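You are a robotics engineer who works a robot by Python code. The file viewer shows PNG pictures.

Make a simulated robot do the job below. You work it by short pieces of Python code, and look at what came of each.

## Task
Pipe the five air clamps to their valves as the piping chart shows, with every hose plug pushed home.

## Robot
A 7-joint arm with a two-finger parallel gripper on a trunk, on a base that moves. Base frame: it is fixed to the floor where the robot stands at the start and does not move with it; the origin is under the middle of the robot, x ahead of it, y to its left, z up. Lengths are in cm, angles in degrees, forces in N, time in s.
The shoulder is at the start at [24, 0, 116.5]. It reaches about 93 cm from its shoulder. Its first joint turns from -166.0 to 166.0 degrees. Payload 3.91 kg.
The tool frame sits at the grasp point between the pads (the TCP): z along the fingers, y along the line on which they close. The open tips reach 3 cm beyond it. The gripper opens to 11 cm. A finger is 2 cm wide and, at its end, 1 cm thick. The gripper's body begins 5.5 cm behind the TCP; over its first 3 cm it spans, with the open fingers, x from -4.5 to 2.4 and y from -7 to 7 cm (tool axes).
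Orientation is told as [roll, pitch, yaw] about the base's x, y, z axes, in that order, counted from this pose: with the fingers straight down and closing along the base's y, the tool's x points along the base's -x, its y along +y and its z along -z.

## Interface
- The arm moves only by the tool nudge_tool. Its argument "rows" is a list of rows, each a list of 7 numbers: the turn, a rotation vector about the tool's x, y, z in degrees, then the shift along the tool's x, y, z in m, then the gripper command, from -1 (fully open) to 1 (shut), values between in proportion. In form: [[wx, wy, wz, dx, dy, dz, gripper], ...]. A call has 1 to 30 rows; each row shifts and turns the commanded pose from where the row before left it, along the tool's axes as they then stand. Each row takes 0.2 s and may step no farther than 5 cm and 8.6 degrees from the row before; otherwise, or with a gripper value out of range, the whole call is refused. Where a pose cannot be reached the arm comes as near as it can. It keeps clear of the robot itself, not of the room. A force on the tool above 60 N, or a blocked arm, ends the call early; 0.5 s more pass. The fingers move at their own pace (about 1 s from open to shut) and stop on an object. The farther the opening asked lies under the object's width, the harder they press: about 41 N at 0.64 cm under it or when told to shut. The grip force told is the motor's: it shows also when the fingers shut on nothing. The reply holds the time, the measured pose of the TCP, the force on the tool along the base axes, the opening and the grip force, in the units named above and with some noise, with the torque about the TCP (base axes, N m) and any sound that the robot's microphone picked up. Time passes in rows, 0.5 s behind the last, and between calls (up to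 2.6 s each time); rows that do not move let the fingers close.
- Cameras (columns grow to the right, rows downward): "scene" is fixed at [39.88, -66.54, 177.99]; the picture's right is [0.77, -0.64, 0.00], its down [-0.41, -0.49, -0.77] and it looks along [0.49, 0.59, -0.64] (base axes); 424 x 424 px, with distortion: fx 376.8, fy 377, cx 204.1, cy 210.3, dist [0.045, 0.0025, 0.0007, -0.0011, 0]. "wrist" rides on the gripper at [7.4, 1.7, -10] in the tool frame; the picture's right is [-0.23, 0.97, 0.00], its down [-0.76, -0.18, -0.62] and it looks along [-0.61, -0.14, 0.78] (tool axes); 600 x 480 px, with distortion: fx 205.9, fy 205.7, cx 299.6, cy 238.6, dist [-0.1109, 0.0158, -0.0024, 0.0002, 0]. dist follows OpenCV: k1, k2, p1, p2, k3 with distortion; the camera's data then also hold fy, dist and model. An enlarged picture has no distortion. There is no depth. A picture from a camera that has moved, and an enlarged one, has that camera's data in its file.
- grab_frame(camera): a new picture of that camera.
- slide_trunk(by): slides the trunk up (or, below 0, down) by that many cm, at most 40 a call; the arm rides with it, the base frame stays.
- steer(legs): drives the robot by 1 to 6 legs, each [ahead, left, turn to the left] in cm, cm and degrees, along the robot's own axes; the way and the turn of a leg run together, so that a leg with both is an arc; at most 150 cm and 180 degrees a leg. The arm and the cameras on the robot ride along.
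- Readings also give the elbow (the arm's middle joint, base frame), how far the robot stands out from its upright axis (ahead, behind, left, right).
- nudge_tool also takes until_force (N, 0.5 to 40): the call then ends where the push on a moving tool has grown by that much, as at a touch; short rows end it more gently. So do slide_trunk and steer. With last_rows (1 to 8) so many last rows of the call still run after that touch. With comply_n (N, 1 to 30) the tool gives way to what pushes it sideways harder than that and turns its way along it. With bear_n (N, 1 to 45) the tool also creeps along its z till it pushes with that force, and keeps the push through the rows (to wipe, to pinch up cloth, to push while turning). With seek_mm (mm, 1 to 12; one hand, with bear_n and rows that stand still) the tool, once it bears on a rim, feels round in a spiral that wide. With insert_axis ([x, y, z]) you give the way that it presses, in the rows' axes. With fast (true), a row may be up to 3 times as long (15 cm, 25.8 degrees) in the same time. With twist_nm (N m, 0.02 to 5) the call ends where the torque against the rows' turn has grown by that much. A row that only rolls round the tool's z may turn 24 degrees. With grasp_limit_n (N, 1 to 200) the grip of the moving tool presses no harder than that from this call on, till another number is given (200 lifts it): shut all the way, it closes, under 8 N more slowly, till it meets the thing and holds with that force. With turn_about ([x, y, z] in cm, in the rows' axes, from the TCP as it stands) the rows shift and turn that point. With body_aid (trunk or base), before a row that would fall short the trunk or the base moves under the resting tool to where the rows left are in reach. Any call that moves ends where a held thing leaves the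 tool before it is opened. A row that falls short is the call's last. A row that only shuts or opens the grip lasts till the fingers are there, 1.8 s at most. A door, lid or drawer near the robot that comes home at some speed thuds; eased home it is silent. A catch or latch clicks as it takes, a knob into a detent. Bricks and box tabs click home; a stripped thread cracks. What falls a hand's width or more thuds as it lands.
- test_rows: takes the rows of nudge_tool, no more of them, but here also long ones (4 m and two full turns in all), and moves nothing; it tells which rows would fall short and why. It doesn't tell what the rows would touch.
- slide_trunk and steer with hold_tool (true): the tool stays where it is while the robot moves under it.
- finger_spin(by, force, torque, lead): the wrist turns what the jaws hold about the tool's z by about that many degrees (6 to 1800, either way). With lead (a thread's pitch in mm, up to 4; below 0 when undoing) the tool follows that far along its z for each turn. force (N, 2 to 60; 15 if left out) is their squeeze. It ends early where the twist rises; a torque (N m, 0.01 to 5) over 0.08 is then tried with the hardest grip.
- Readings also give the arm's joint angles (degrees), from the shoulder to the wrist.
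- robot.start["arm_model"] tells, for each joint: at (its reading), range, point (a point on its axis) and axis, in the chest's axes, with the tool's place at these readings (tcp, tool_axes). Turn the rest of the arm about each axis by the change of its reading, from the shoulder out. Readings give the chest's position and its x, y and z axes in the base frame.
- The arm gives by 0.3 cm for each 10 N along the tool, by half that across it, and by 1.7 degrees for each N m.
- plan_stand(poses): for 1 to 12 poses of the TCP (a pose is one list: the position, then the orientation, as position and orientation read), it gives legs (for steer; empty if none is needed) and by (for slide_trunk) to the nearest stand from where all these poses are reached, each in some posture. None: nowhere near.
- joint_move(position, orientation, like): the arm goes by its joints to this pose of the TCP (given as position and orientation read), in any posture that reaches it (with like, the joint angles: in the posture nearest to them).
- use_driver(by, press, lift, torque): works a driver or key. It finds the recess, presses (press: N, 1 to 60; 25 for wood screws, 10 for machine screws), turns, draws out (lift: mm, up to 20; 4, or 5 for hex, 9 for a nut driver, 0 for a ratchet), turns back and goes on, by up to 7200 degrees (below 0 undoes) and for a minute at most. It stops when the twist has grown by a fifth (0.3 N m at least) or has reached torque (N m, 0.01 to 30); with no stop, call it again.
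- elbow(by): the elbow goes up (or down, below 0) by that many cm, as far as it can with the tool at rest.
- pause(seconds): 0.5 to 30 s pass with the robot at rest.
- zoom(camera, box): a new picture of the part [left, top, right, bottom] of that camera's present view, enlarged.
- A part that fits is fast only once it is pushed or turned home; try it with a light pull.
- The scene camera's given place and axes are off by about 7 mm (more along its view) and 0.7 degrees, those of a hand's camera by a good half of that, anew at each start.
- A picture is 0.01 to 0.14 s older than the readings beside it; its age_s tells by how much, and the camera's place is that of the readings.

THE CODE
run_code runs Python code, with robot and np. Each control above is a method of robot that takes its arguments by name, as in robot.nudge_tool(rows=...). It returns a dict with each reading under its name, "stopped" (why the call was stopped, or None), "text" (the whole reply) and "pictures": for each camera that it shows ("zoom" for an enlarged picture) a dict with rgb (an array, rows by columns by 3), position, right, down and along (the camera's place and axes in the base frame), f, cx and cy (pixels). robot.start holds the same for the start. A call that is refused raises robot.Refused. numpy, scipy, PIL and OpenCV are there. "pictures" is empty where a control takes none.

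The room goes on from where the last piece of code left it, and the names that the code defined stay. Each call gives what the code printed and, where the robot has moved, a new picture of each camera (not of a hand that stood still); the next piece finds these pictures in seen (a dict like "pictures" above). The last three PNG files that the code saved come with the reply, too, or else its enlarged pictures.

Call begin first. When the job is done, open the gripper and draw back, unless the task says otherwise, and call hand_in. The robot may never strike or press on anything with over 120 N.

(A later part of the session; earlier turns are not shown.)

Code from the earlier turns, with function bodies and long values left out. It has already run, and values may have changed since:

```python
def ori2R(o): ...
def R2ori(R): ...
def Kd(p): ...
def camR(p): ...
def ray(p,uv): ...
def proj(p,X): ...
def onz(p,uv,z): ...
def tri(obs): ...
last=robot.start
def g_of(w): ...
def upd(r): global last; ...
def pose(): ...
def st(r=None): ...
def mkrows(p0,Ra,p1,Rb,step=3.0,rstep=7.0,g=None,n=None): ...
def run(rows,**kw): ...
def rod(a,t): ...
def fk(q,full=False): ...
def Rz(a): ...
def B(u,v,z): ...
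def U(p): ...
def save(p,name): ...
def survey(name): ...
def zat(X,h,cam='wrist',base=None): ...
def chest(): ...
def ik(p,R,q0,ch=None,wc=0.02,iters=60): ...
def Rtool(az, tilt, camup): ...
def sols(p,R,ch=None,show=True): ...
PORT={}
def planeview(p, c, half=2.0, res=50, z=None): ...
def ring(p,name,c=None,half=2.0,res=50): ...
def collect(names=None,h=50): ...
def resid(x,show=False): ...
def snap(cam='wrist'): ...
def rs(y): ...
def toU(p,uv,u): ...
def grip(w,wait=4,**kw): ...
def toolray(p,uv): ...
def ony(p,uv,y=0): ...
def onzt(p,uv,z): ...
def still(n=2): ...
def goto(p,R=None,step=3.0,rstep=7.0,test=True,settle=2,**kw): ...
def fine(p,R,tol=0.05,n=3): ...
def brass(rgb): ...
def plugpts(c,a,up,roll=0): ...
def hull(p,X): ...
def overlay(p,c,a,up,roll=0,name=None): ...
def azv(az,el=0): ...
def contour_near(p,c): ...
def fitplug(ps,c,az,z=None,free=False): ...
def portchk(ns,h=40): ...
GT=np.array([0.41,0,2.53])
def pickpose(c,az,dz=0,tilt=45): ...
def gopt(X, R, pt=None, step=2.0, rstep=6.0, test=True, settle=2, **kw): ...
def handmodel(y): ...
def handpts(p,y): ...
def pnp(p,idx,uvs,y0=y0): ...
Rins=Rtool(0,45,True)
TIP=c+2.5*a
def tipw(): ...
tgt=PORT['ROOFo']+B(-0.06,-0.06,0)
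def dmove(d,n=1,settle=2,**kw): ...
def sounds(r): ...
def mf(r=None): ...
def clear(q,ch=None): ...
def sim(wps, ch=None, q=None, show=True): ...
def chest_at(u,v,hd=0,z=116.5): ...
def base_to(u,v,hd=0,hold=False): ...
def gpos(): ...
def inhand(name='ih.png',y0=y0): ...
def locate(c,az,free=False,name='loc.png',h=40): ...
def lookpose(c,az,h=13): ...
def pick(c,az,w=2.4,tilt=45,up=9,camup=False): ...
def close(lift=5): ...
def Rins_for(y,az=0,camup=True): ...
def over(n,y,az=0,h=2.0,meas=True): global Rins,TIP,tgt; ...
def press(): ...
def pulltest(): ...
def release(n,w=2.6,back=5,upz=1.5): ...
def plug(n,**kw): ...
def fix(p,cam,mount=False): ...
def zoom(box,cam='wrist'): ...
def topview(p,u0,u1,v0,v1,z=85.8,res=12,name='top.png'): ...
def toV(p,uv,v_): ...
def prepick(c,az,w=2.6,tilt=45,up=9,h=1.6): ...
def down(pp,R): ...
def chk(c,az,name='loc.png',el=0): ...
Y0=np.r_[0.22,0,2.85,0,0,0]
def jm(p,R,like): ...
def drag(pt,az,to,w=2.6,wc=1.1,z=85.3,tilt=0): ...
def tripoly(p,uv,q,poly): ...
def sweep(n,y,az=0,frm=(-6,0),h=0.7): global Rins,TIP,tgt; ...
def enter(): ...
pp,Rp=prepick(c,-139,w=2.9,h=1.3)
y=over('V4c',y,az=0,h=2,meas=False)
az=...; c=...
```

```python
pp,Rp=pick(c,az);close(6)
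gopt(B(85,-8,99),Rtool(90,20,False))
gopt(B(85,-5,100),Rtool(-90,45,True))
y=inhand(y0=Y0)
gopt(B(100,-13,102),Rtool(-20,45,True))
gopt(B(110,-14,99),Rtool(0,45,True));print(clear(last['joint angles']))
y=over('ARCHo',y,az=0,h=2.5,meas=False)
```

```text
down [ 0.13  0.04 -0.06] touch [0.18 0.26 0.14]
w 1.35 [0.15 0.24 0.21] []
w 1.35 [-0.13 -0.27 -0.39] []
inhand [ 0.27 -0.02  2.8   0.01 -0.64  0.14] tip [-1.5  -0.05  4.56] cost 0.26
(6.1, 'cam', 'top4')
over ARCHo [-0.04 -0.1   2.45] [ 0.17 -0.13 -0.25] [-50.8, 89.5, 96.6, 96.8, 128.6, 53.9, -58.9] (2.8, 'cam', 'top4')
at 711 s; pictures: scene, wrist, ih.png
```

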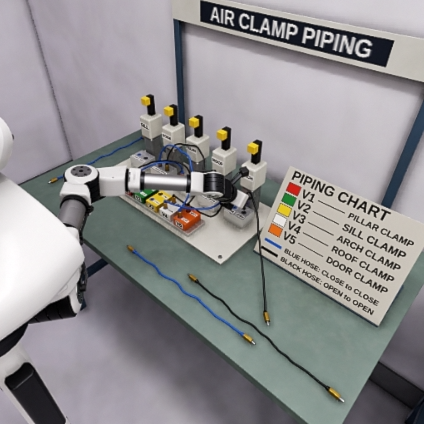

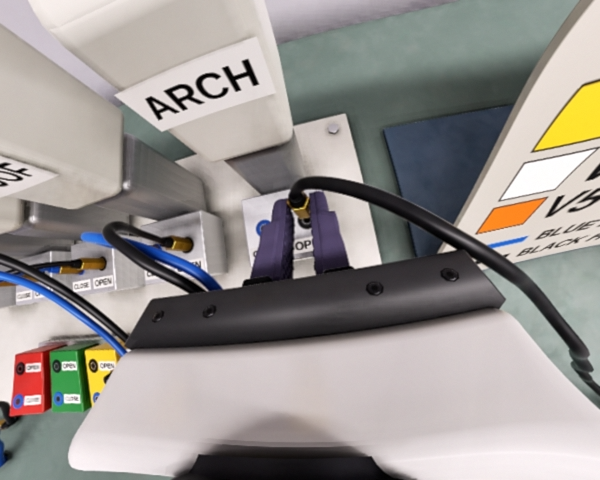

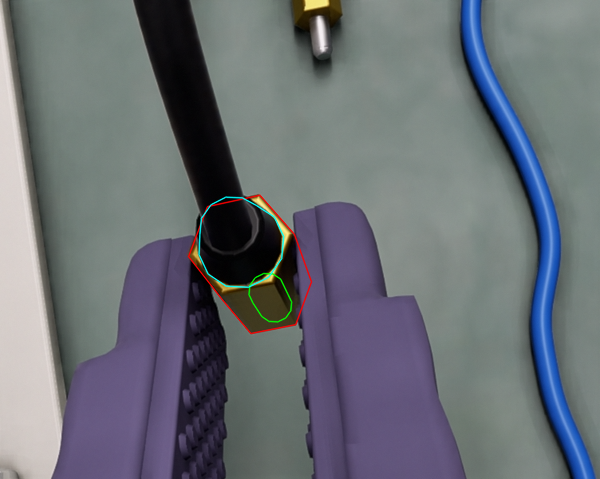

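```python
if plug('ARCHo',upz=2):
    gopt(B(92,-16,107),Rtool(0,30,True))
    gopt(B(82,-12,108),Rtool(-45,20,True))
    base_to(18,-2)
    c=B(78.2,5.5,85.82)
    gopt(*lookpose(c,90,h=14));c,az=locate(c,90,h=45)
```

```text
start [-0.04 -0.1   2.45] [ 0.17 -0.13 -0.25]
enter from [-0.06 -0.06  0.43] to [ 0.05  0.13 -0.68] [-0.64  1.6  -2.82] []
SOUND ['heard: snap']
press [(-0.67, 1.4), (-0.71, 4.9), (-0.69, 7.9), (-0.86, 10.6), (-0.9, 12.4), (-0.9, 14.3), (-1.21, 9.5)] [0.19 0.81 9.53]
seat -1.23 at 12.43 pull [ 1.35 -2.67 -3.84] rise 0.01 [] OK
released ARCHo [-0.08 -0.11 -0.04] []
base [18.36 -2.23] 1.7
plug [78.27  5.64 85.82] az 89.4 el 0 roll 10 err 0.007
at 742 s; pictures: scene, wrist, rel.png, loc.png
```

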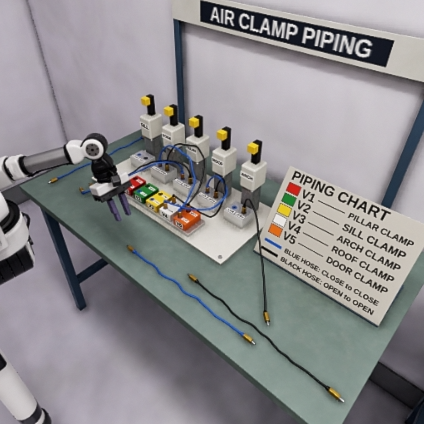

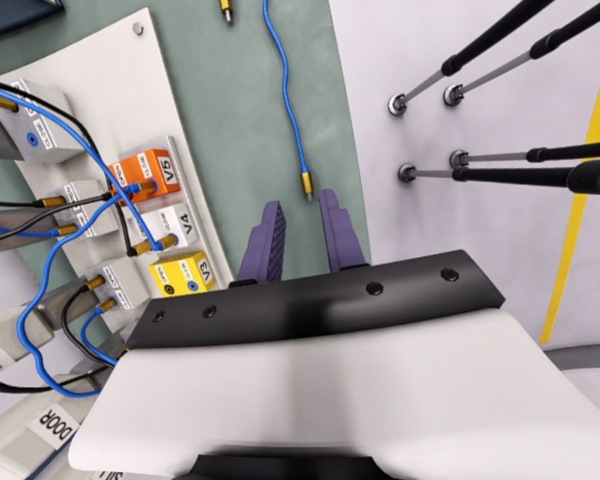

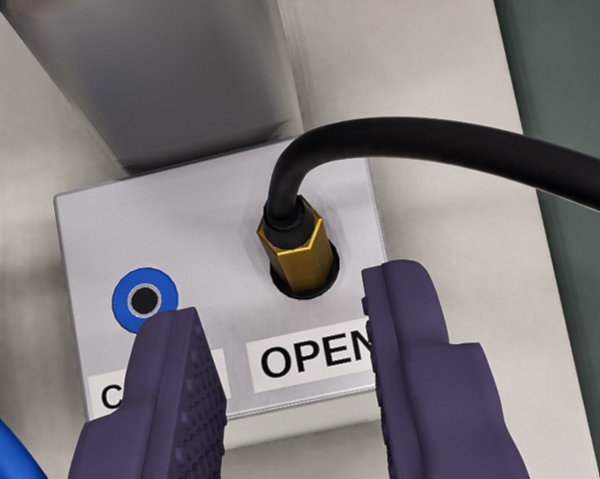

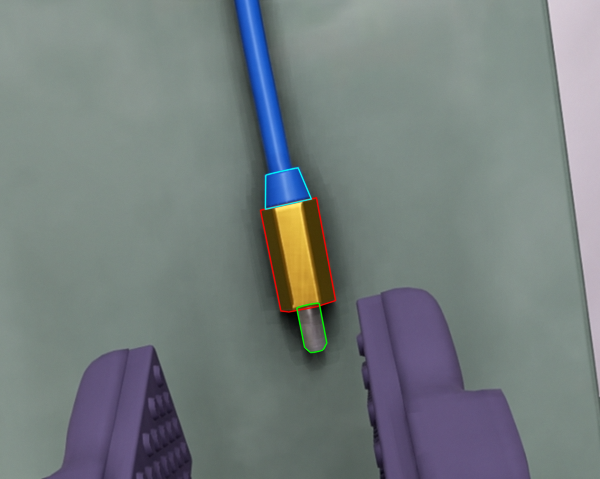

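```python
pp,Rp=pick(c,az);close(6)
gopt(B(79,10,99),Rtool(90,20,False))
gopt(B(80,18,100),Rtool(-90,45,True))
y=inhand(y0=Y0)
gopt(B(92,4,106),Rtool(-50,45,True))
gopt(B(103,-10,105),Rtool(-5,45,True))
gopt(B(112,-10.5,101),Rtool(5,45,True));print(clear(last['joint angles']))
y=over('ARCHc',y,az=5,h=2.5,meas=False)
```

```text
down [-0.03  0.16 -0.05] touch [ 0.33 -0.07  0.3 ]
w 1.33 [-0.2   0.08  0.12] []
w 1.33 [ 0.17  0.06 -0.28] []
inhand [ 0.23  0.    2.8   0.2   0.42 -1.74] tip [-1.53  0.02  4.57] cost 0.17
(3.5, 'cam', 'top4')
over ARCHc [0.24 0.31 2.63] [-0.17 -0.82  0.06] [-32.3, 94.9, 101.5, 90.0, 129.8, 61.1, -76.3] (2.0, 'cam', 'top4')
at 769 s; pictures: scene, wrist, ih.png
```

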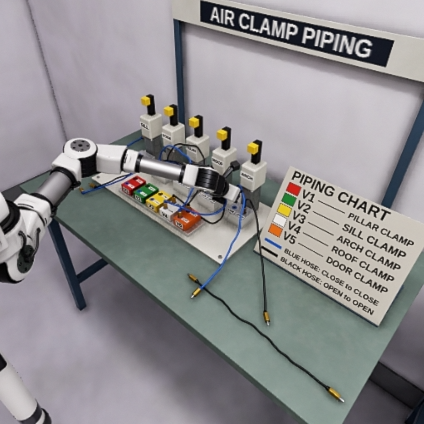

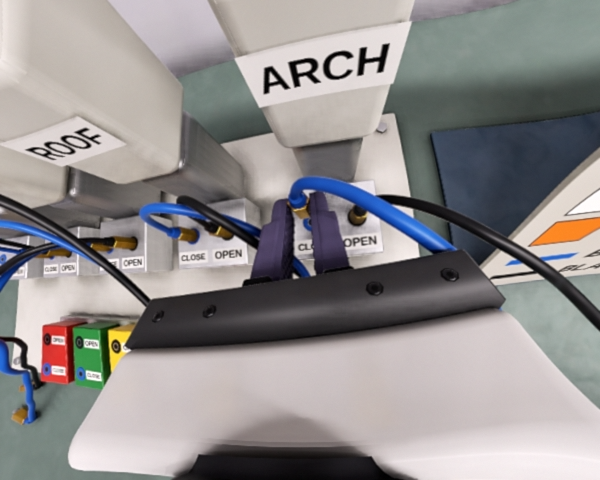

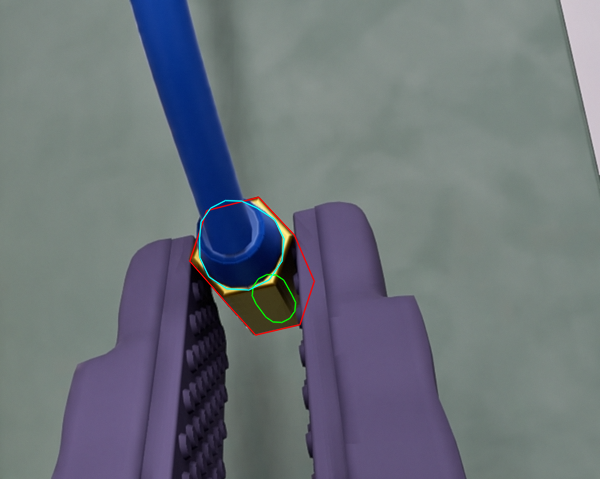

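```python
if plug('ARCHc',w=2.4,upz=2.5):
    gopt(B(98,-10,110),Rtool(0,35,True))
    gopt(B(86,-28,108),Rtool(0,20,True))
    base_to(19,-14)
    gopt(B(84,-32,106),Rtool(10,20,True))
    topview(zoom([100,0,500,280]),72,115,-60,-5)
    save(zat(B(100,-12,92),70,'scene'),'s.png')
```

```text
start [0.24 0.31 2.63] [-0.17 -0.82  0.06]
enter from [0.03 0.02 0.46] to [-0.14  0.04 -0.29] [1.81 0.8  0.08] []
SOUND ['heard: snap']
press [(-0.67, 6.6), (-0.67, 10.1), (-0.7, 11.0), (-0.83, 12.7), (-0.92, 12.2)] [ 0.21  0.59 12.22]
seat -1.23 at 12.18 pull [-1.21 -1.17 -4.23] rise -0.05 [] OK
released ARCHc [ 0.   -0.14  0.01] []
base [ 19.03 -13.25] 1.4
at 799 s; pictures: scene, wrist, rel.png, top.png, s.png
```

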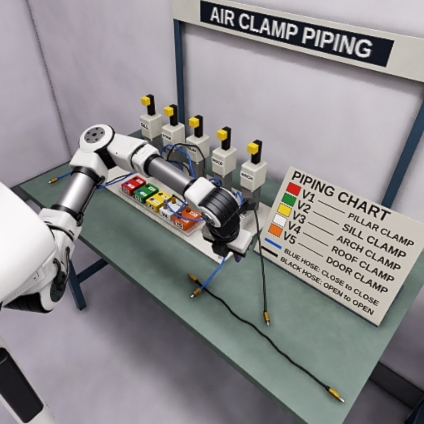

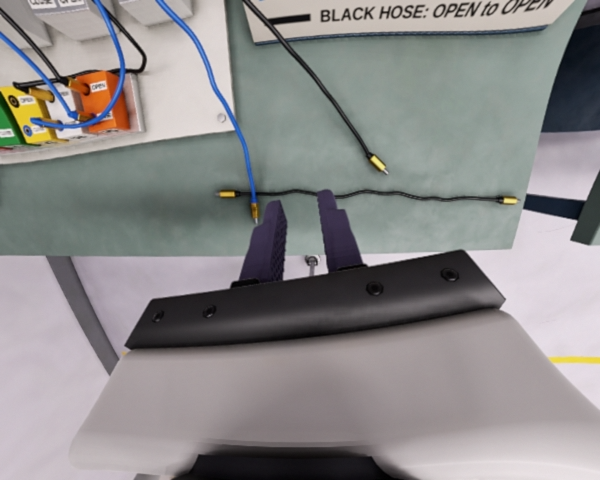

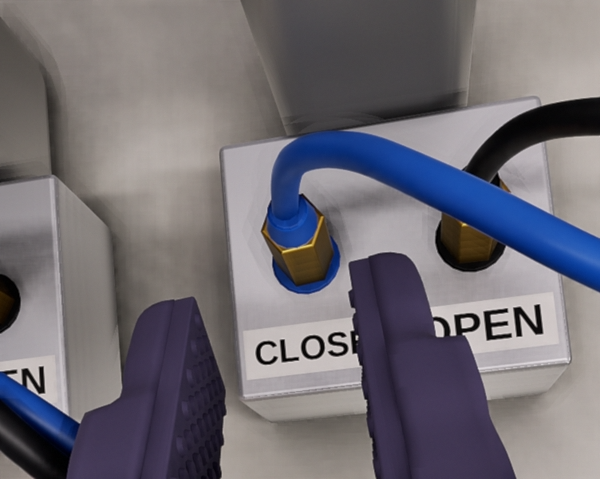

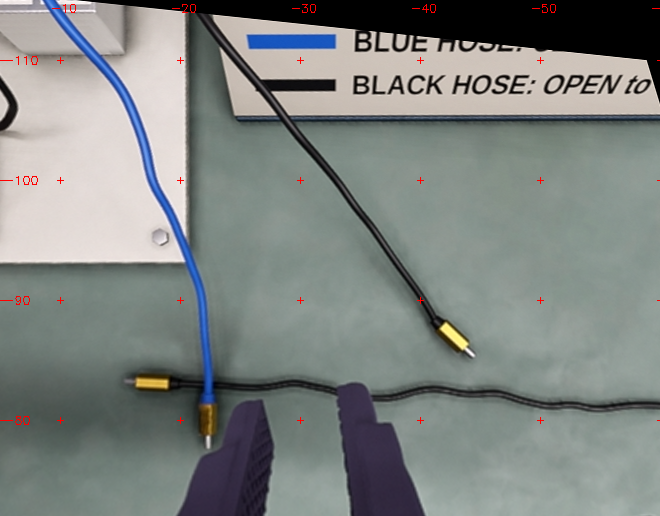

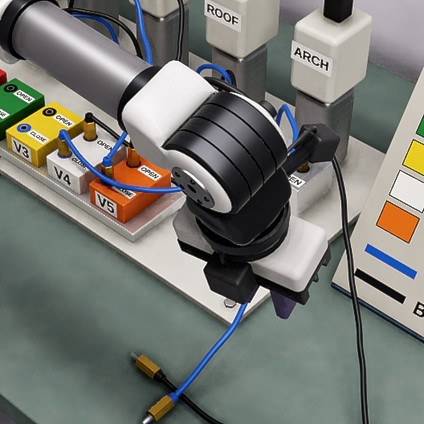

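```python
c=B(87,-42.7,85.82)
gopt(*lookpose(c,-145,h=14));c,az=locate(c,-134,h=45,name='l0.png')
pp,Rp=prepick(c,az+9,w=2.8,h=1.3);p=chk(c,az)
```

```text
plug [ 87.06 -42.73  85.82] az -133.2 el 0 roll 9 err 0.008
pre [-0.62  0.06 -0.26] [-25.7, 68.1, 85.4, 86.5, 70.6, 76.0, -109.3] (3.6, 'cam', 'table')
at 808 s; pictures: scene, wrist, l0.png, loc.png
```

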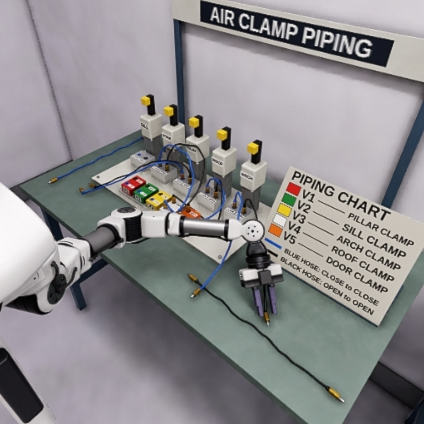

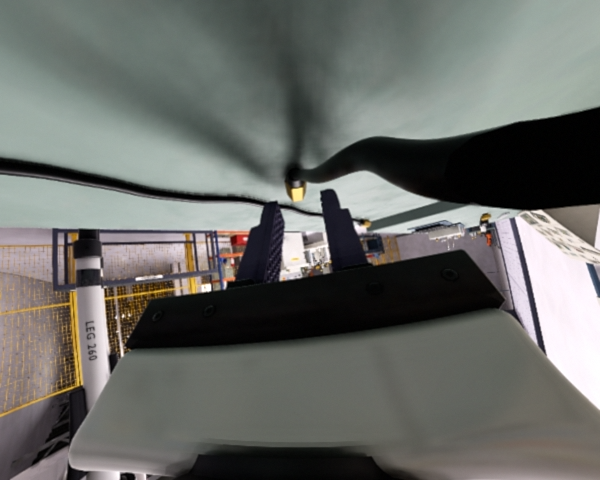

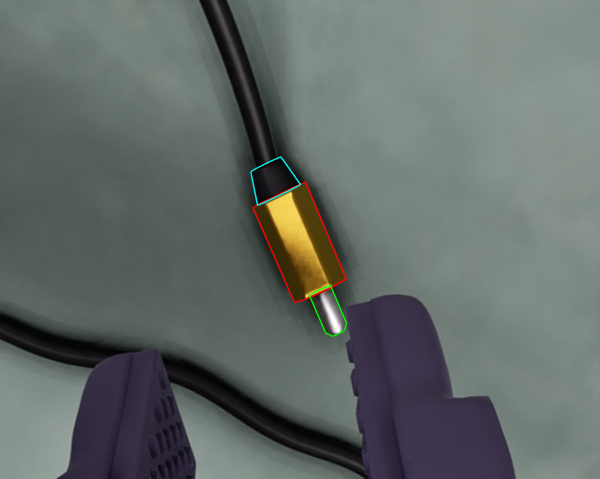

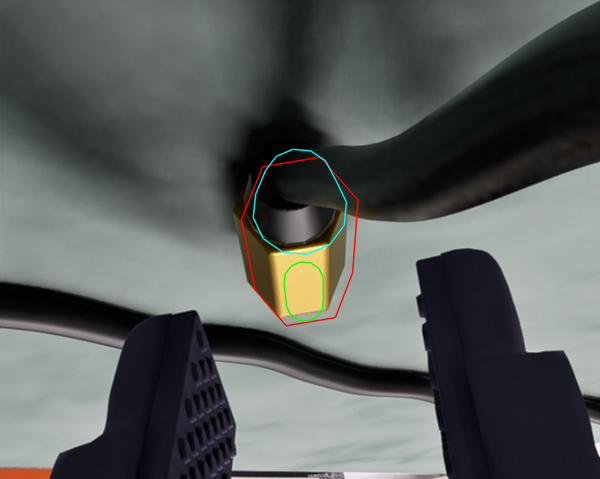

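```python
down(pp,Rp);close(6)
gopt(B(88,-37,99),Rtool(az+9,15,False))
gopt(B(89,-27,102),Rtool(25,45,True))
y=inhand(y0=Y0)
gopt(B(91,-12,102),Rtool(0,45,True))
base_to(19,3);print(U(gpos()),last['wrist_force'])
gopt(B(94,13,100),Rtool(0,45,True));print(U(mf()))
y=over('V3o',y,az=0,h=2.2,meas=False)
save(zat(B(104,3,92),60,'scene'),'s.png')
```

```text
down [-0.01 -0.1  -0.  ] no touch [-0.23 -0.17  2.29]
w 1.34 [-0.32  0.52  3.32] []
w 1.34 [-0.01  0.1   0.17] []
inhand [ 0.09 -0.01  2.93  0.51  0.07 -0.34] tip [-1.66 -0.    4.71] cost 0.32
base [18.92  2.63] 1.6
[ 90.78   4.06 102.3 ] [-0.2, -0.2, 0.0]
[0.23 0.09 0.15]
over V3o [0.01 0.04 2.23] [ 0.38  0.04 -0.56] [-70.6, 102.1, 105.4, 116.9, 129.0, 43.7, -67.4] (5.9, 'body', 'plugV4c')
at 827 s; pictures: scene, wrist, ih.png, s.png
```

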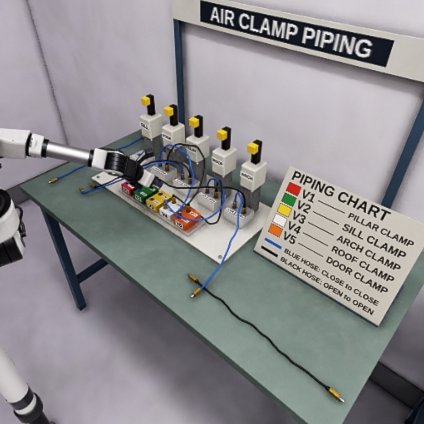

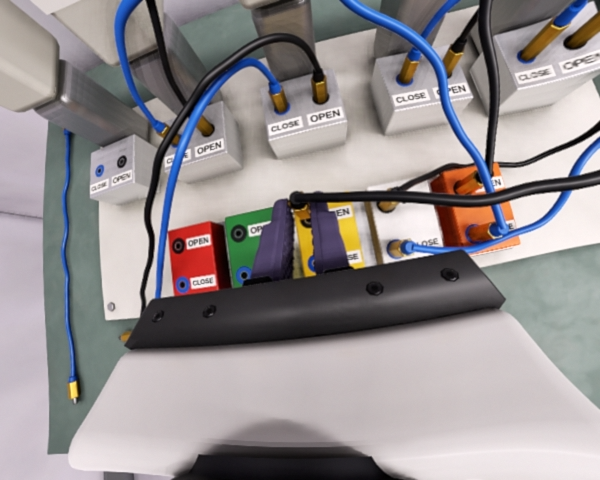

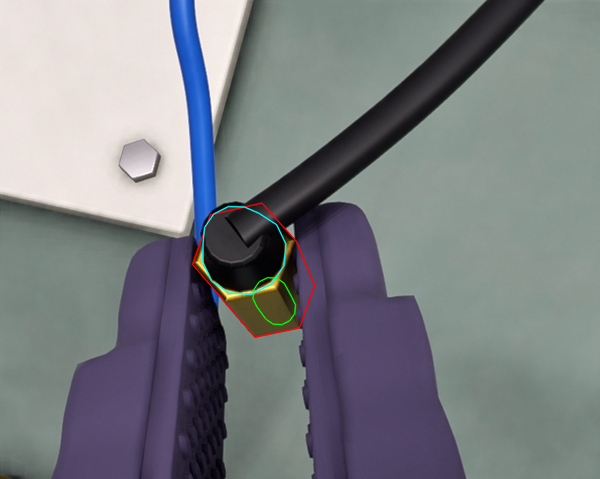

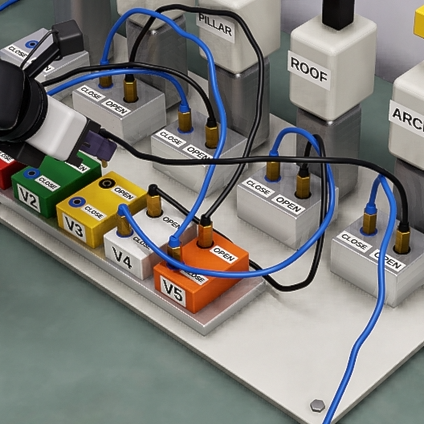

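```python
if plug('V3o',upz=2):
    gopt(B(86,12,107),Rtool(0,25,True))
    base_to(19,-14)
    c=B(80,-22.3,85.82)
    gopt(*lookpose(c,-180,h=14));c,az=locate(c,-180,h=45,name='l0.png')
    pp,Rp=pickpose(c,az+10);sim([(pp+Rp@GT+[0,0,9],Rp),(pp+Rp@GT,Rp)])
```

```text
start [0.01 0.04 2.23] [ 0.38  0.04 -0.56]
enter from [0.03 0.02 0.7 ] to [ 0.    0.01 -0.35] [ 0.06  0.16 -1.23] []
SOUND ['heard: snap']
press [(-0.58, 5.7), (-0.75, 8.6), (-0.82, 11.6), (-0.93, 9.5)] [-1.07 -0.95  9.49]
seat -1.12 at 10.04 pull [ 1.4  -1.23 -4.12] rise 0.01 [] OK
released V3o [-0.57 -0.17  0.32] []
base [ 18.75 -13.79] 1.7
plug [ 80.14 -22.36  85.82] az -180.4 el 0 roll 10 err 0.008
  sim [ 81. -22.  95.] [-38.  95. 102.  94.  46.  99. -62.] margin 11 err 0.0 (11.1, 'cam', 'table') elb [ 73.   7. 119.]
  sim [ 81. -22.  86.] [-35.  89. 111.  90.  52.  93. -57.] margin 19 err 0.0 (2.1, 'cam', 'table') elb [ 74.   6. 115.]
at 857 s; pictures: scene, wrist, rel.png, l0.png
```

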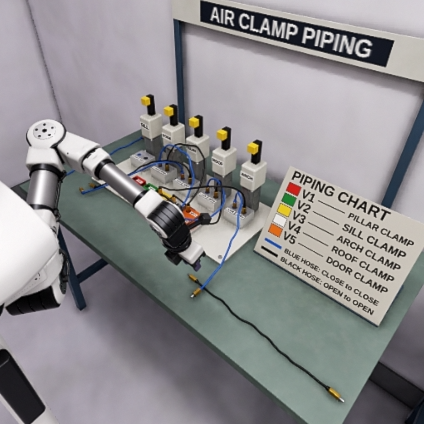

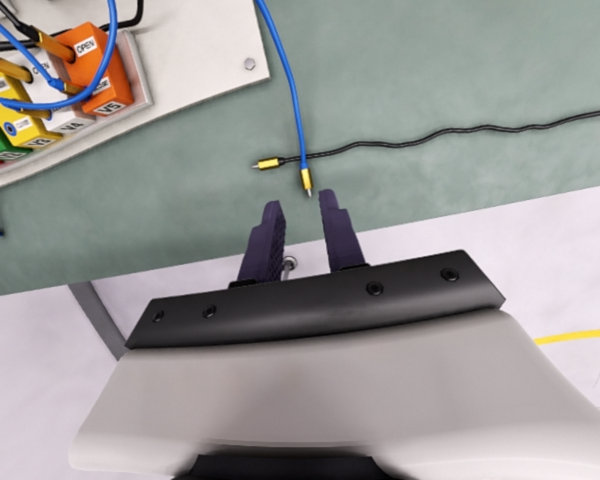

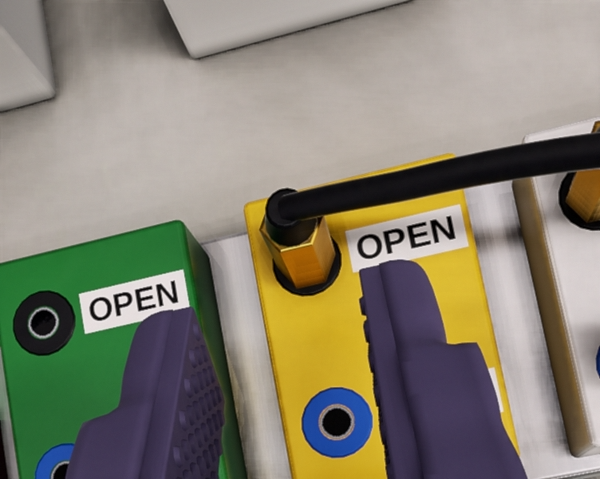

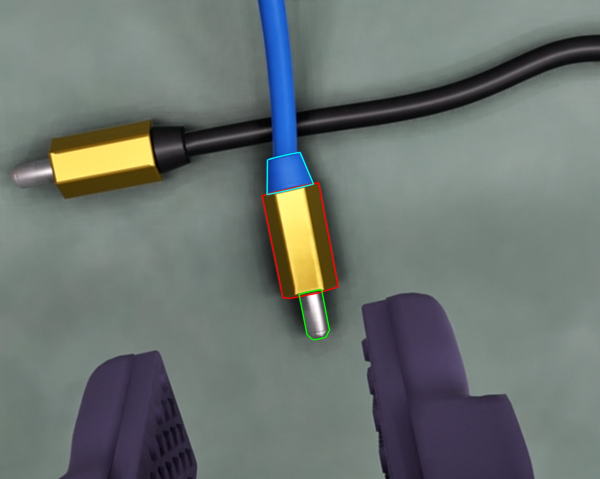

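```python
pp,Rp=prepick(c,az,w=2.6,h=1.3);p=chk(c,az)
down(pp,Rp);close(6)
gopt(B(83,-21,99),Rtool(az,15,False))
gopt(B(87,-17,101),Rtool(0,45,True))
y=inhand(y0=Y0)
gopt(B(89,-10,101),Rtool(0,45,True))
base_to(19,3);print(U(gpos()),last['wrist_force'])
gopt(B(92,14,99),Rtool(0,45,True));print(U(mf()))
y=over('V3c',y,az=0,h=2.2,meas=False)
```

```text
pre [-0.18 -0.03  0.12] [-32.1, 89.3, 108.5, 90.0, 54.2, 98.8, -53.2] (3.3, 'cam', 'table')
down [-0.05  0.19 -0.11] touch [-0.08  0.01  0.27]
w 1.37 [-0.32 -0.32  0.05] []
w 1.37 [-0.47  0.3  -0.34] []
inhand [ 0.09  0.01  2.93  0.73  0.26 -1.02] tip [-1.65  0.02  4.72] cost 0.25
base [18.89  3.35] 1.8
[ 89.37   7.26 101.09] [0.0, 0.4, -0.1]
[-0.01 -0.06 -0.4 ]
over V3c [-0.28  0.12  2.06] [ 0.12 -0.51 -0.48] [-75.9, 103.2, 104.6, 125.6, 131.7, 45.9, -70.5] (9.1, 'body', 'plugV4c')
at 881 s; pictures: scene, wrist, loc.png, ih.png
```

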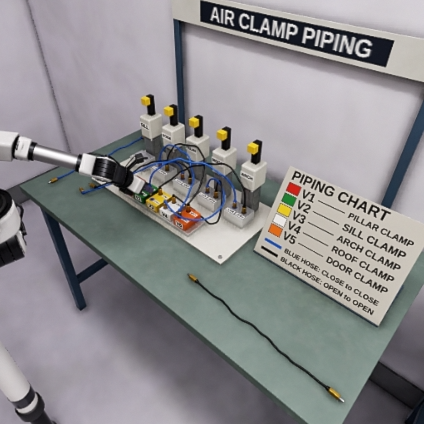

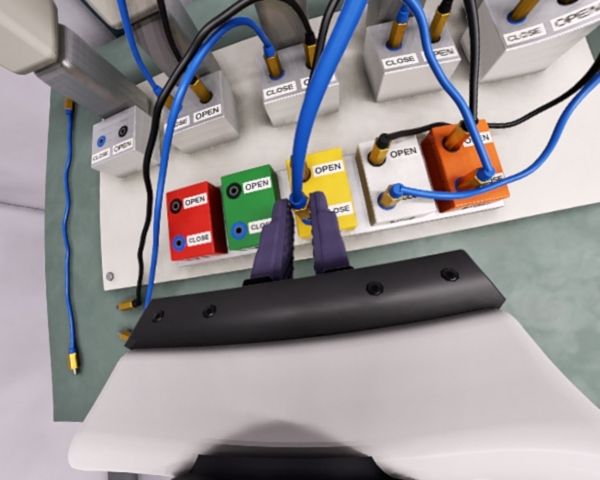

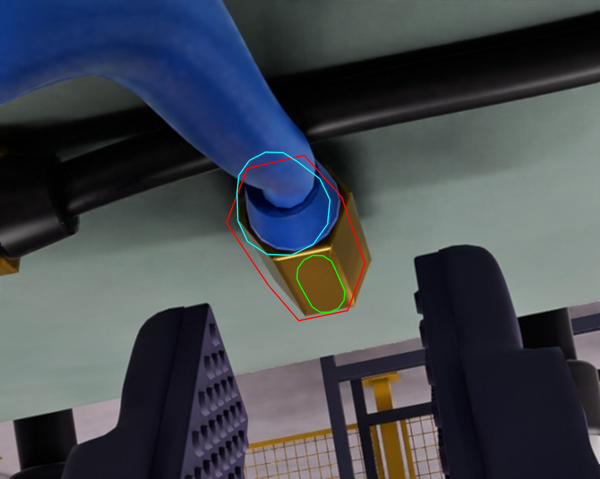

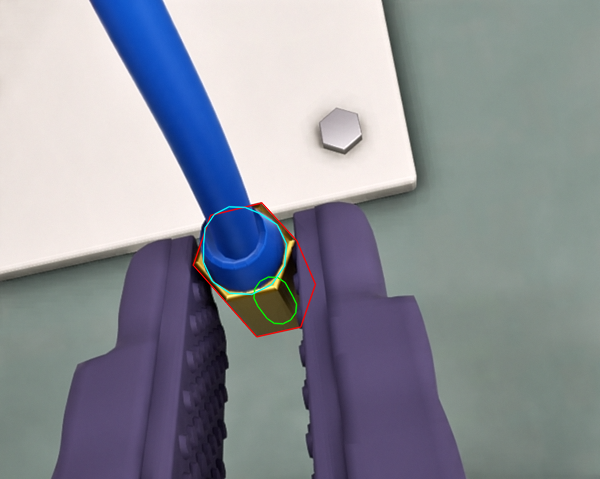

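```python
if plug('V3c',upz=2):
    gopt(B(85,15,107),Rtool(0,25,True))
    save(zat(B(104,10,92),70,'scene'),'s.png')
    base_to(20,32)
    c=B(89,44,85.82)
    gopt(*lookpose(c,95,h=15))
    cK,aK=locate(B(91.3,43.5,85.82),100,h=45,name='l0.png',free=True)
    cB,aB=locate(B(87,44,85.82),95,h=45,name='l1.png')
```

```text
start [-0.28  0.12  2.06] [ 0.12 -0.51 -0.48]
enter from [-0.01 -0.03  0.72] to [ 0.1  -0.   -0.13] [-0.47 -0.05 -0.16] []
SOUND ['heard: snap']
press [(-0.55, 7.9), (-0.68, 11.0), (-1.06, 10.0), (-1.03, 9.6)] [-0.86  0.86  9.65]
seat -1.24 at 11.21 pull [-1.18 -0.23 -5.88] rise 0.09 [] OK
released V3c [-0.41  0.19  0.42] []
base [20.18 31.3 ] 1.4
plug [90.33 44.53 85.78] az 95.9 el 2.2 roll -3 err 0.021
plug [85.6  45.09 85.82] az 72.2 el 0 roll -9 err 0.009
at 912 s; pictures: scene, wrist, s.png, l0.png, l1.png
```

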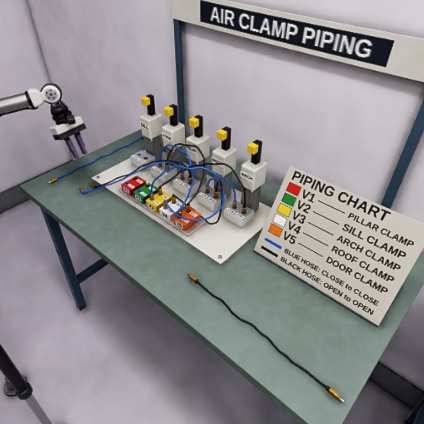

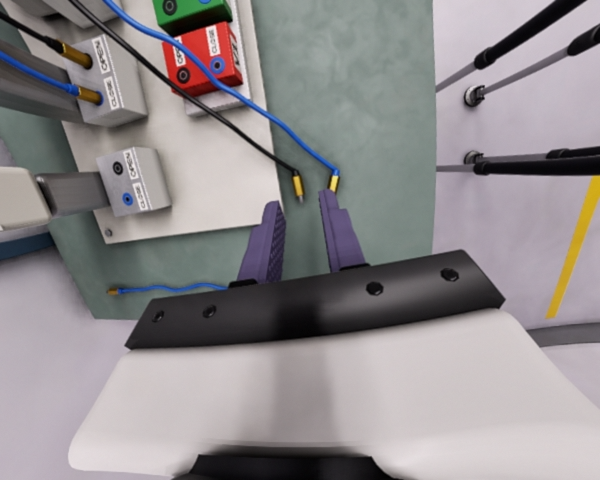

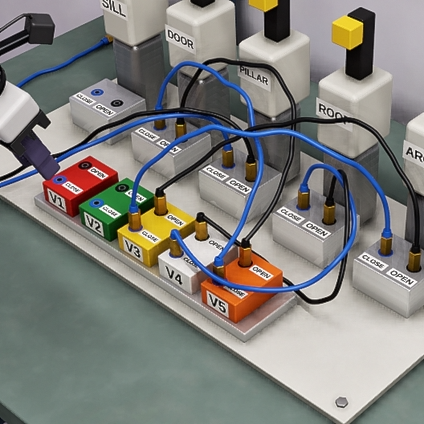

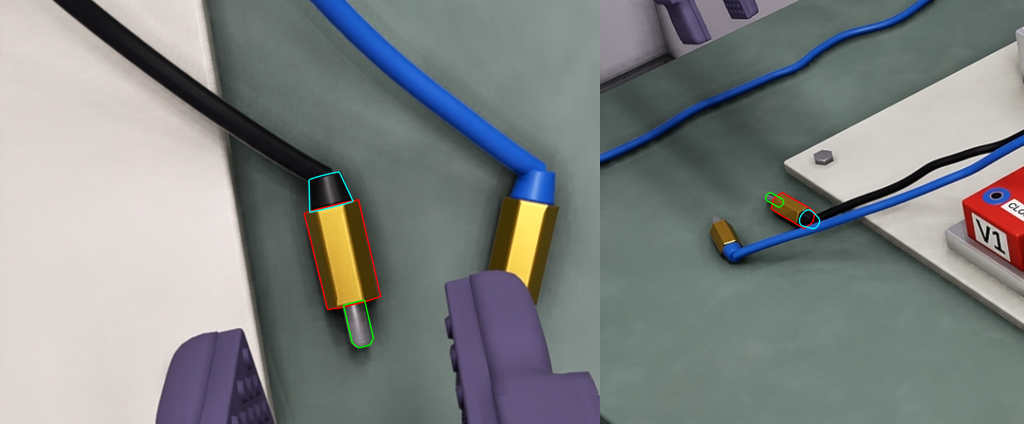

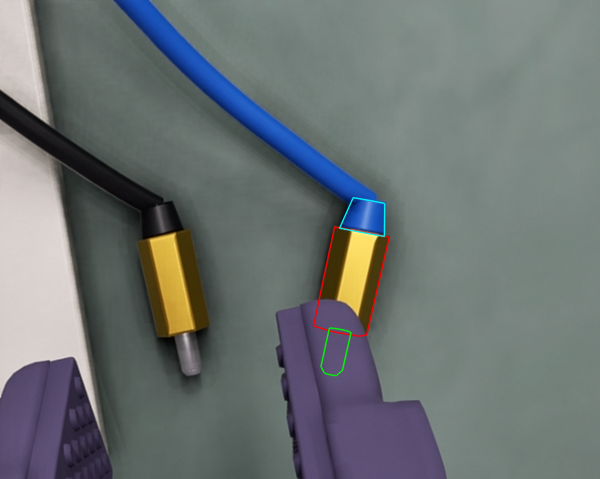

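```python
cK[2]=85.82
pp,Rp=pickpose(cK,93);sim([(pp+Rp@GT+[0,0,9],Rp),(pp+Rp@GT,Rp)])
pp,Rp=prepick(cK,93,w=2.4,h=1.3);p=chk(cK,aK)
```

```text
sim [90. 44. 95.] [-42. 110. 113. 109.  98. 103.  26.] margin 12 err 0.0 (7.6, 'cam', 'valves') elb [ 71.  54. 127.]
  sim [90. 44. 86.] [-38. 102. 122. 105. 104.  98.  22.] margin 14 err 0.0 (2.1, 'cam', 'table') elb [ 73.  53. 122.]
pre [-0.06  0.37  0.15] [-39.3, 102.9, 120.3, 106.3, 103.3, 98.9, 22.7] (3.2, 'cam', 'valves')
at 919 s; pictures: scene, wrist, loc.png
```

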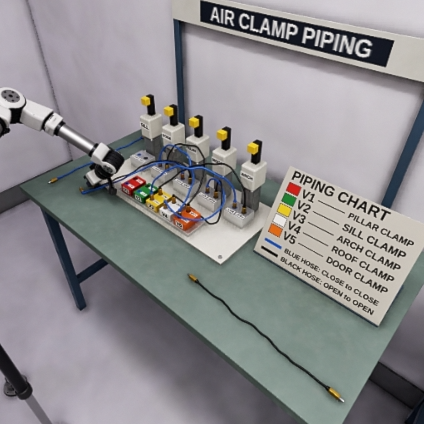

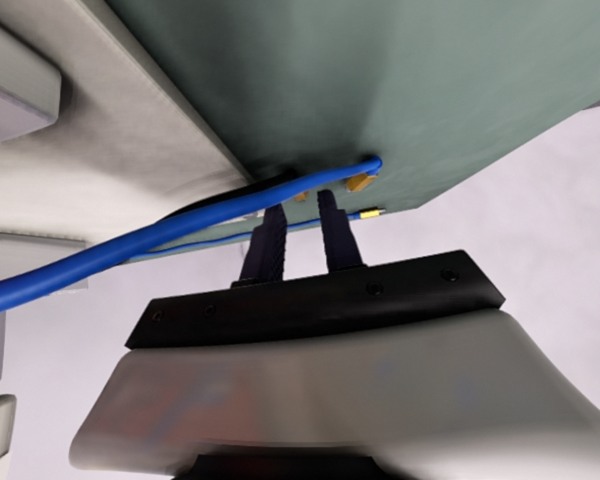

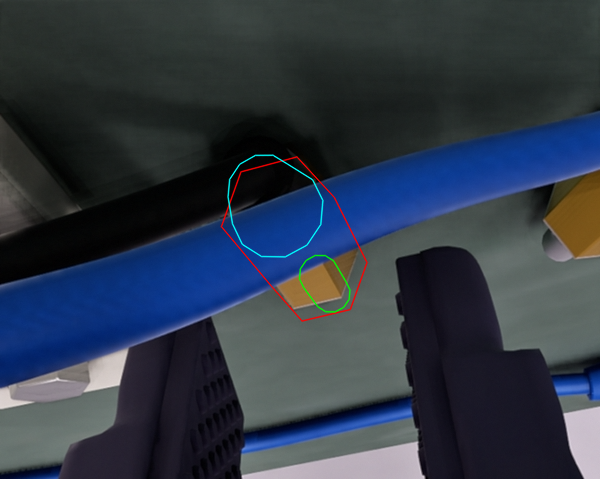

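```python
down(pp,Rp);close(6)
gopt(B(90,43,99),Rtool(90,15,False))
gopt(B(90,42,101),Rtool(-60,45,True))
y=inhand(y0=Y0)
gopt(B(90,36,101),Rtool(-10,45,True))
gopt(B(96,31,100),Rtool(-10,45,True))
y=over('V1o',y,az=-10,h=4,meas=False)
save(zat(B(104,30,92),55,'scene'),'s.png')
```

```text
down [ 0.04 -0.05 -0.12] touch [0.15 0.28 0.12]
w 1.35 [-0.02  0.17  0.15] []
w 1.35 [-0.5  -0.27  0.3 ] []
inhand [ 0.15 -0.    2.87  0.5   0.01 -0.01] tip [-1.61 -0.    4.65] cost 0.15
over V1o [ 0.05 -0.23  4.11] [ 0.22 -0.04 -0.4 ] [-61.0, 85.8, 92.5, 122.9, 131.9, 63.6, -59.0] (10.1, 'body', 'valves')
at 935 s; pictures: scene, wrist, ih.png, s.png
```

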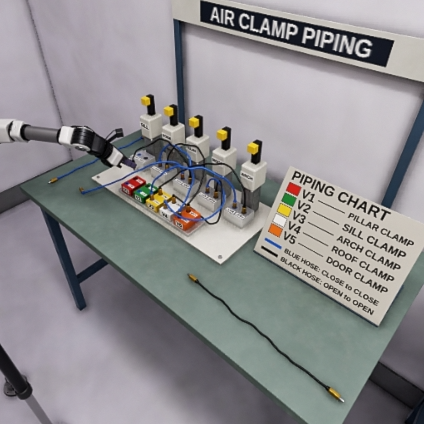

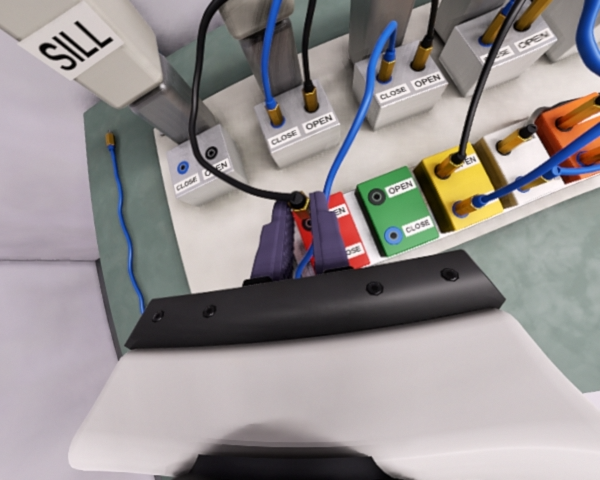

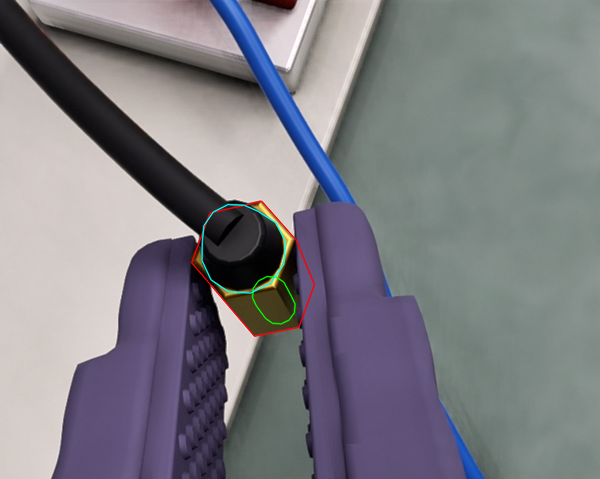

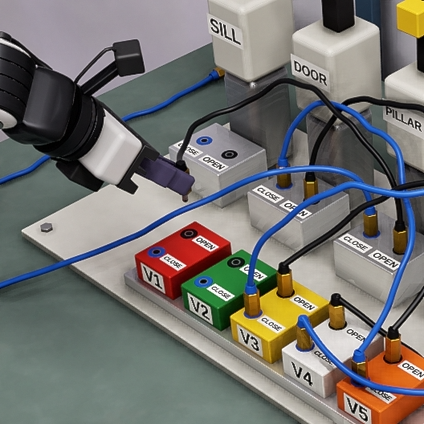

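```python
gopt(tgt+B(0.5,0.8,1.2),Rins,TIP,step=0.7);gopt(tgt+[0,0,0.7],Rins,TIP,step=0.7);print(U(mf()))
save(zoom([230,130,400,270]),'w.png');save(zat(PORT['V1o'],35,'scene'),'s.png')
```

```text
[-0.23  0.04 -0.49]
at 937 s; pictures: scene, wrist, w.png, s.png
```

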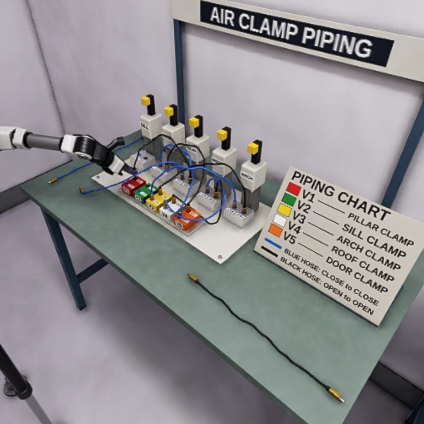

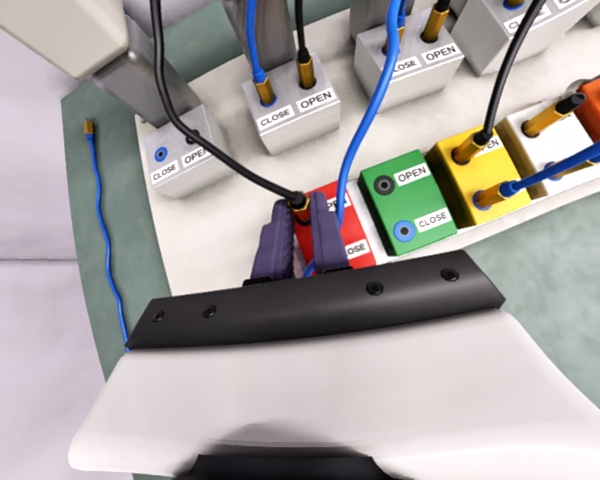

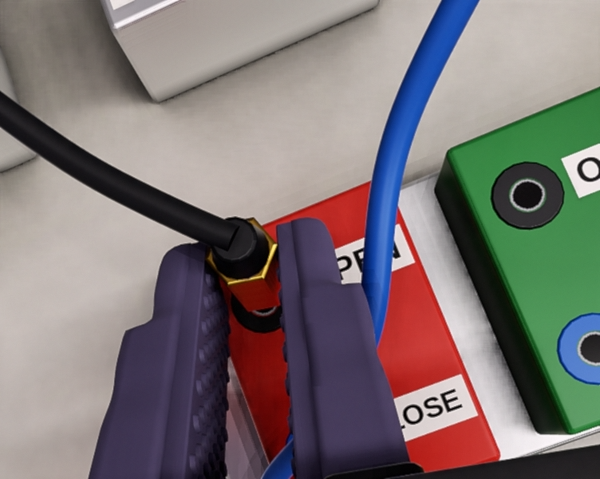

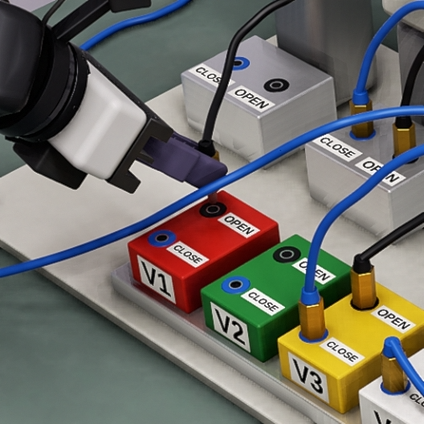

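```python
if plug('V1o',upz=3):
    gopt(B(88,38,106),Rtool(-30,25,True))
    gopt(*lookpose(cB,aB,h=14))
    cB,aB=locate(cB,aB,h=50,name='l1.png')
    pp,Rp=pickpose(cB,aB);sim([(pp+Rp@GT+[0,0,9],Rp),(pp+Rp@GT,Rp)])
```

```text
start [ 0.09 -0.18  0.74] [-0.23  0.04 -0.49]
enter from [-0.2   0.01  0.62] to [ 0.08  0.05 -0.19] [-0.91  0.04 -1.92] []
SOUND ['heard: snap']
press [(-0.57, 6.6), (-0.67, 10.1), (-0.76, 11.7), (-1.11, 10.8)] [ 0.42  0.01 10.79]
seat -1.15 at 9.99 pull [-0.29  0.16 -4.62] rise -0.03 [] OK
released V1o [-0.5  -0.13 -0.03] []
plug [85.73 44.95 85.82] az 81.0 el 0 roll 11 err 0.007
  sim [86. 45. 95.] [-50. 110. 111. 125. 106. 102.  28.] margin 13 err 0.0 (10.7, 'body', 'valves') elb [ 68.  57. 128.]
  sim [86. 45. 86.] [-45. 103. 122. 121. 114.  97.  22.] margin 15 err 0.0 (2.1, 'cam', 'table') elb [ 71.  56. 123.]
at 968 s; pictures: scene, wrist, rel.png, l1.png
```

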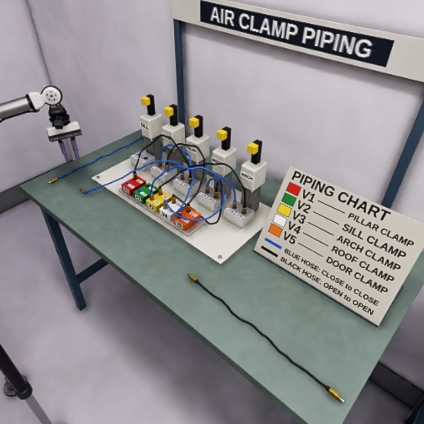

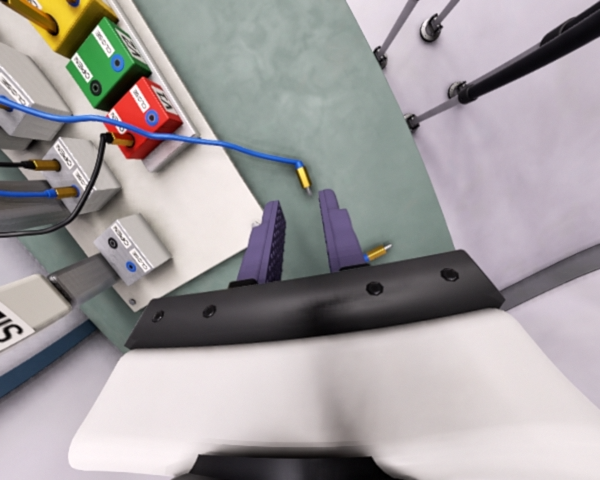

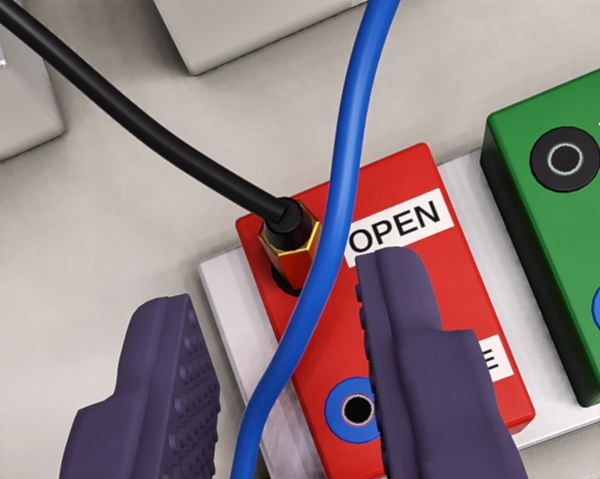

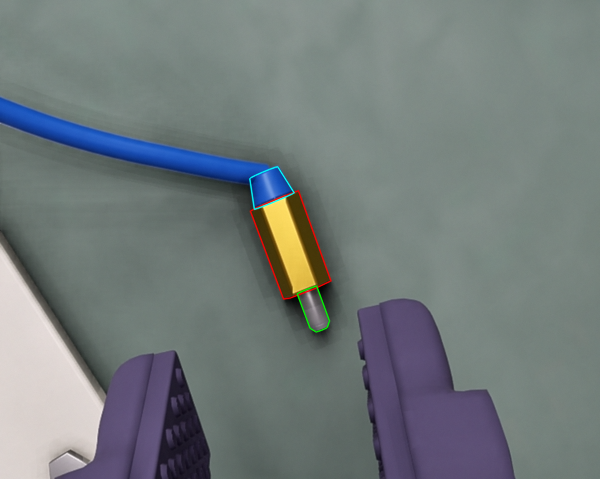

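```python
pp,Rp=prepick(cB,aB,w=2.4,h=1.3);down(pp,Rp);close(6)
gopt(B(87,44,99),Rtool(aB,15,False))
gopt(B(90,44,103),Rtool(-60,45,True))
y=inhand(y0=Y0)
gopt(B(90,38,103),Rtool(-10,45,True))
gopt(B(92,30,101),Rtool(-5,45,True))
y=over('V1c',y,az=-5,h=2.5,meas=False)
save(zat(B(104,30,92),55,'scene'),'s.png')
```

```text
pre [-0.41 -0.01  0.05] [-46.2, 102.3, 119.8, 121.1, 113.7, 99.3, 23.3] (3.5, 'cam', 'table')
down [-0.02 -0.04  0.09] touch [-0.11 -0.16 -0.15]
w 1.33 [ 0.07  0.06 -0.09] []
w 1.33 [ 0.2  -0.1  -0.04] []
inhand [ 0.3  -0.01  2.94 -0.29 -0.23  0.48] tip [-1.48 -0.02  4.7 ] cost 0.08
over V1c [0.01 0.12 2.35] [ 0.53 -0.09 -0.54] [-64.0, 84.2, 96.5, 131.5, 140.7, 69.3, -70.0] (10.8, 'body', 'valves')
at 992 s; pictures: scene, wrist, ih.png, s.png
```

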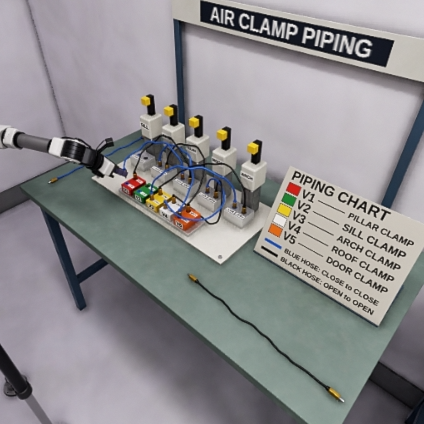

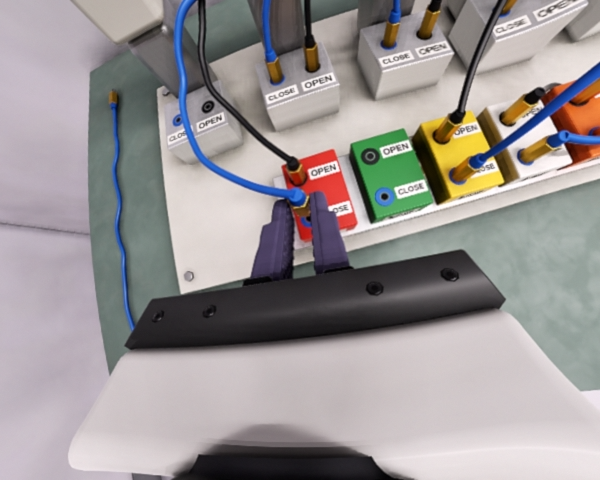

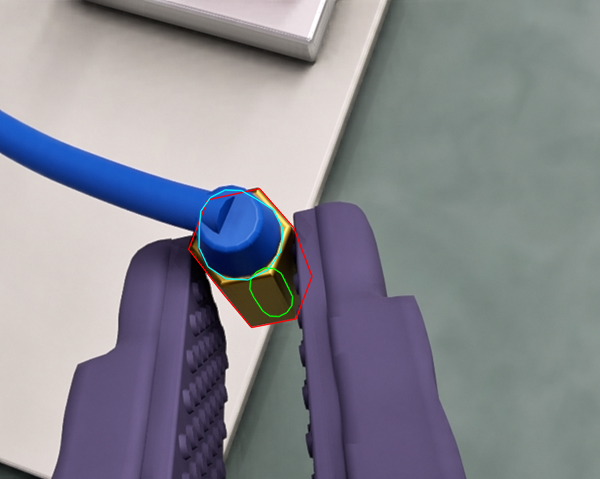

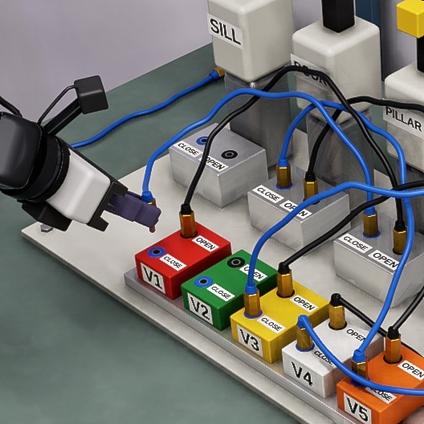

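```python
if plug('V1c',upz=2):
    gopt(B(84,30,107),Rtool(-20,25,True))
    gopt(B(82,34,110),Rtool(-60,20,True))
    topview(zoom([100,0,500,280]),90,120,10,55,z=98)
    base_to(19,-24)
    c=B(83.3,-17.8,85.82)
    gopt(*lookpose(c,90,h=14));c,az=locate(c,90,h=45)
```

```text
start [0.01 0.12 2.35] [ 0.53 -0.09 -0.54]
enter from [-0.07  0.02  0.68] to [-0.02  0.06 -0.06] [-0.32  0.31 -0.95] []
SOUND ['heard: snap']
press [(-0.68, 5.0), (-0.69, 7.1), (-0.78, 10.4), (-0.89, 13.0), (-1.16, 10.1)] [ 0.31 -0.01 10.12]
seat -1.26 at 10.42 pull [ 0.1   1.75 -5.57] rise 0.03 [] OK
released V1c [0.02 0.2  0.31] []
base [ 19.42 -24.05] -0.4
plug [ 83.21 -18.1   85.82] az 87.2 el 0 roll 11 err 0.009
at 1023 s; pictures: scene, wrist, rel.png, top.png, loc.png
```

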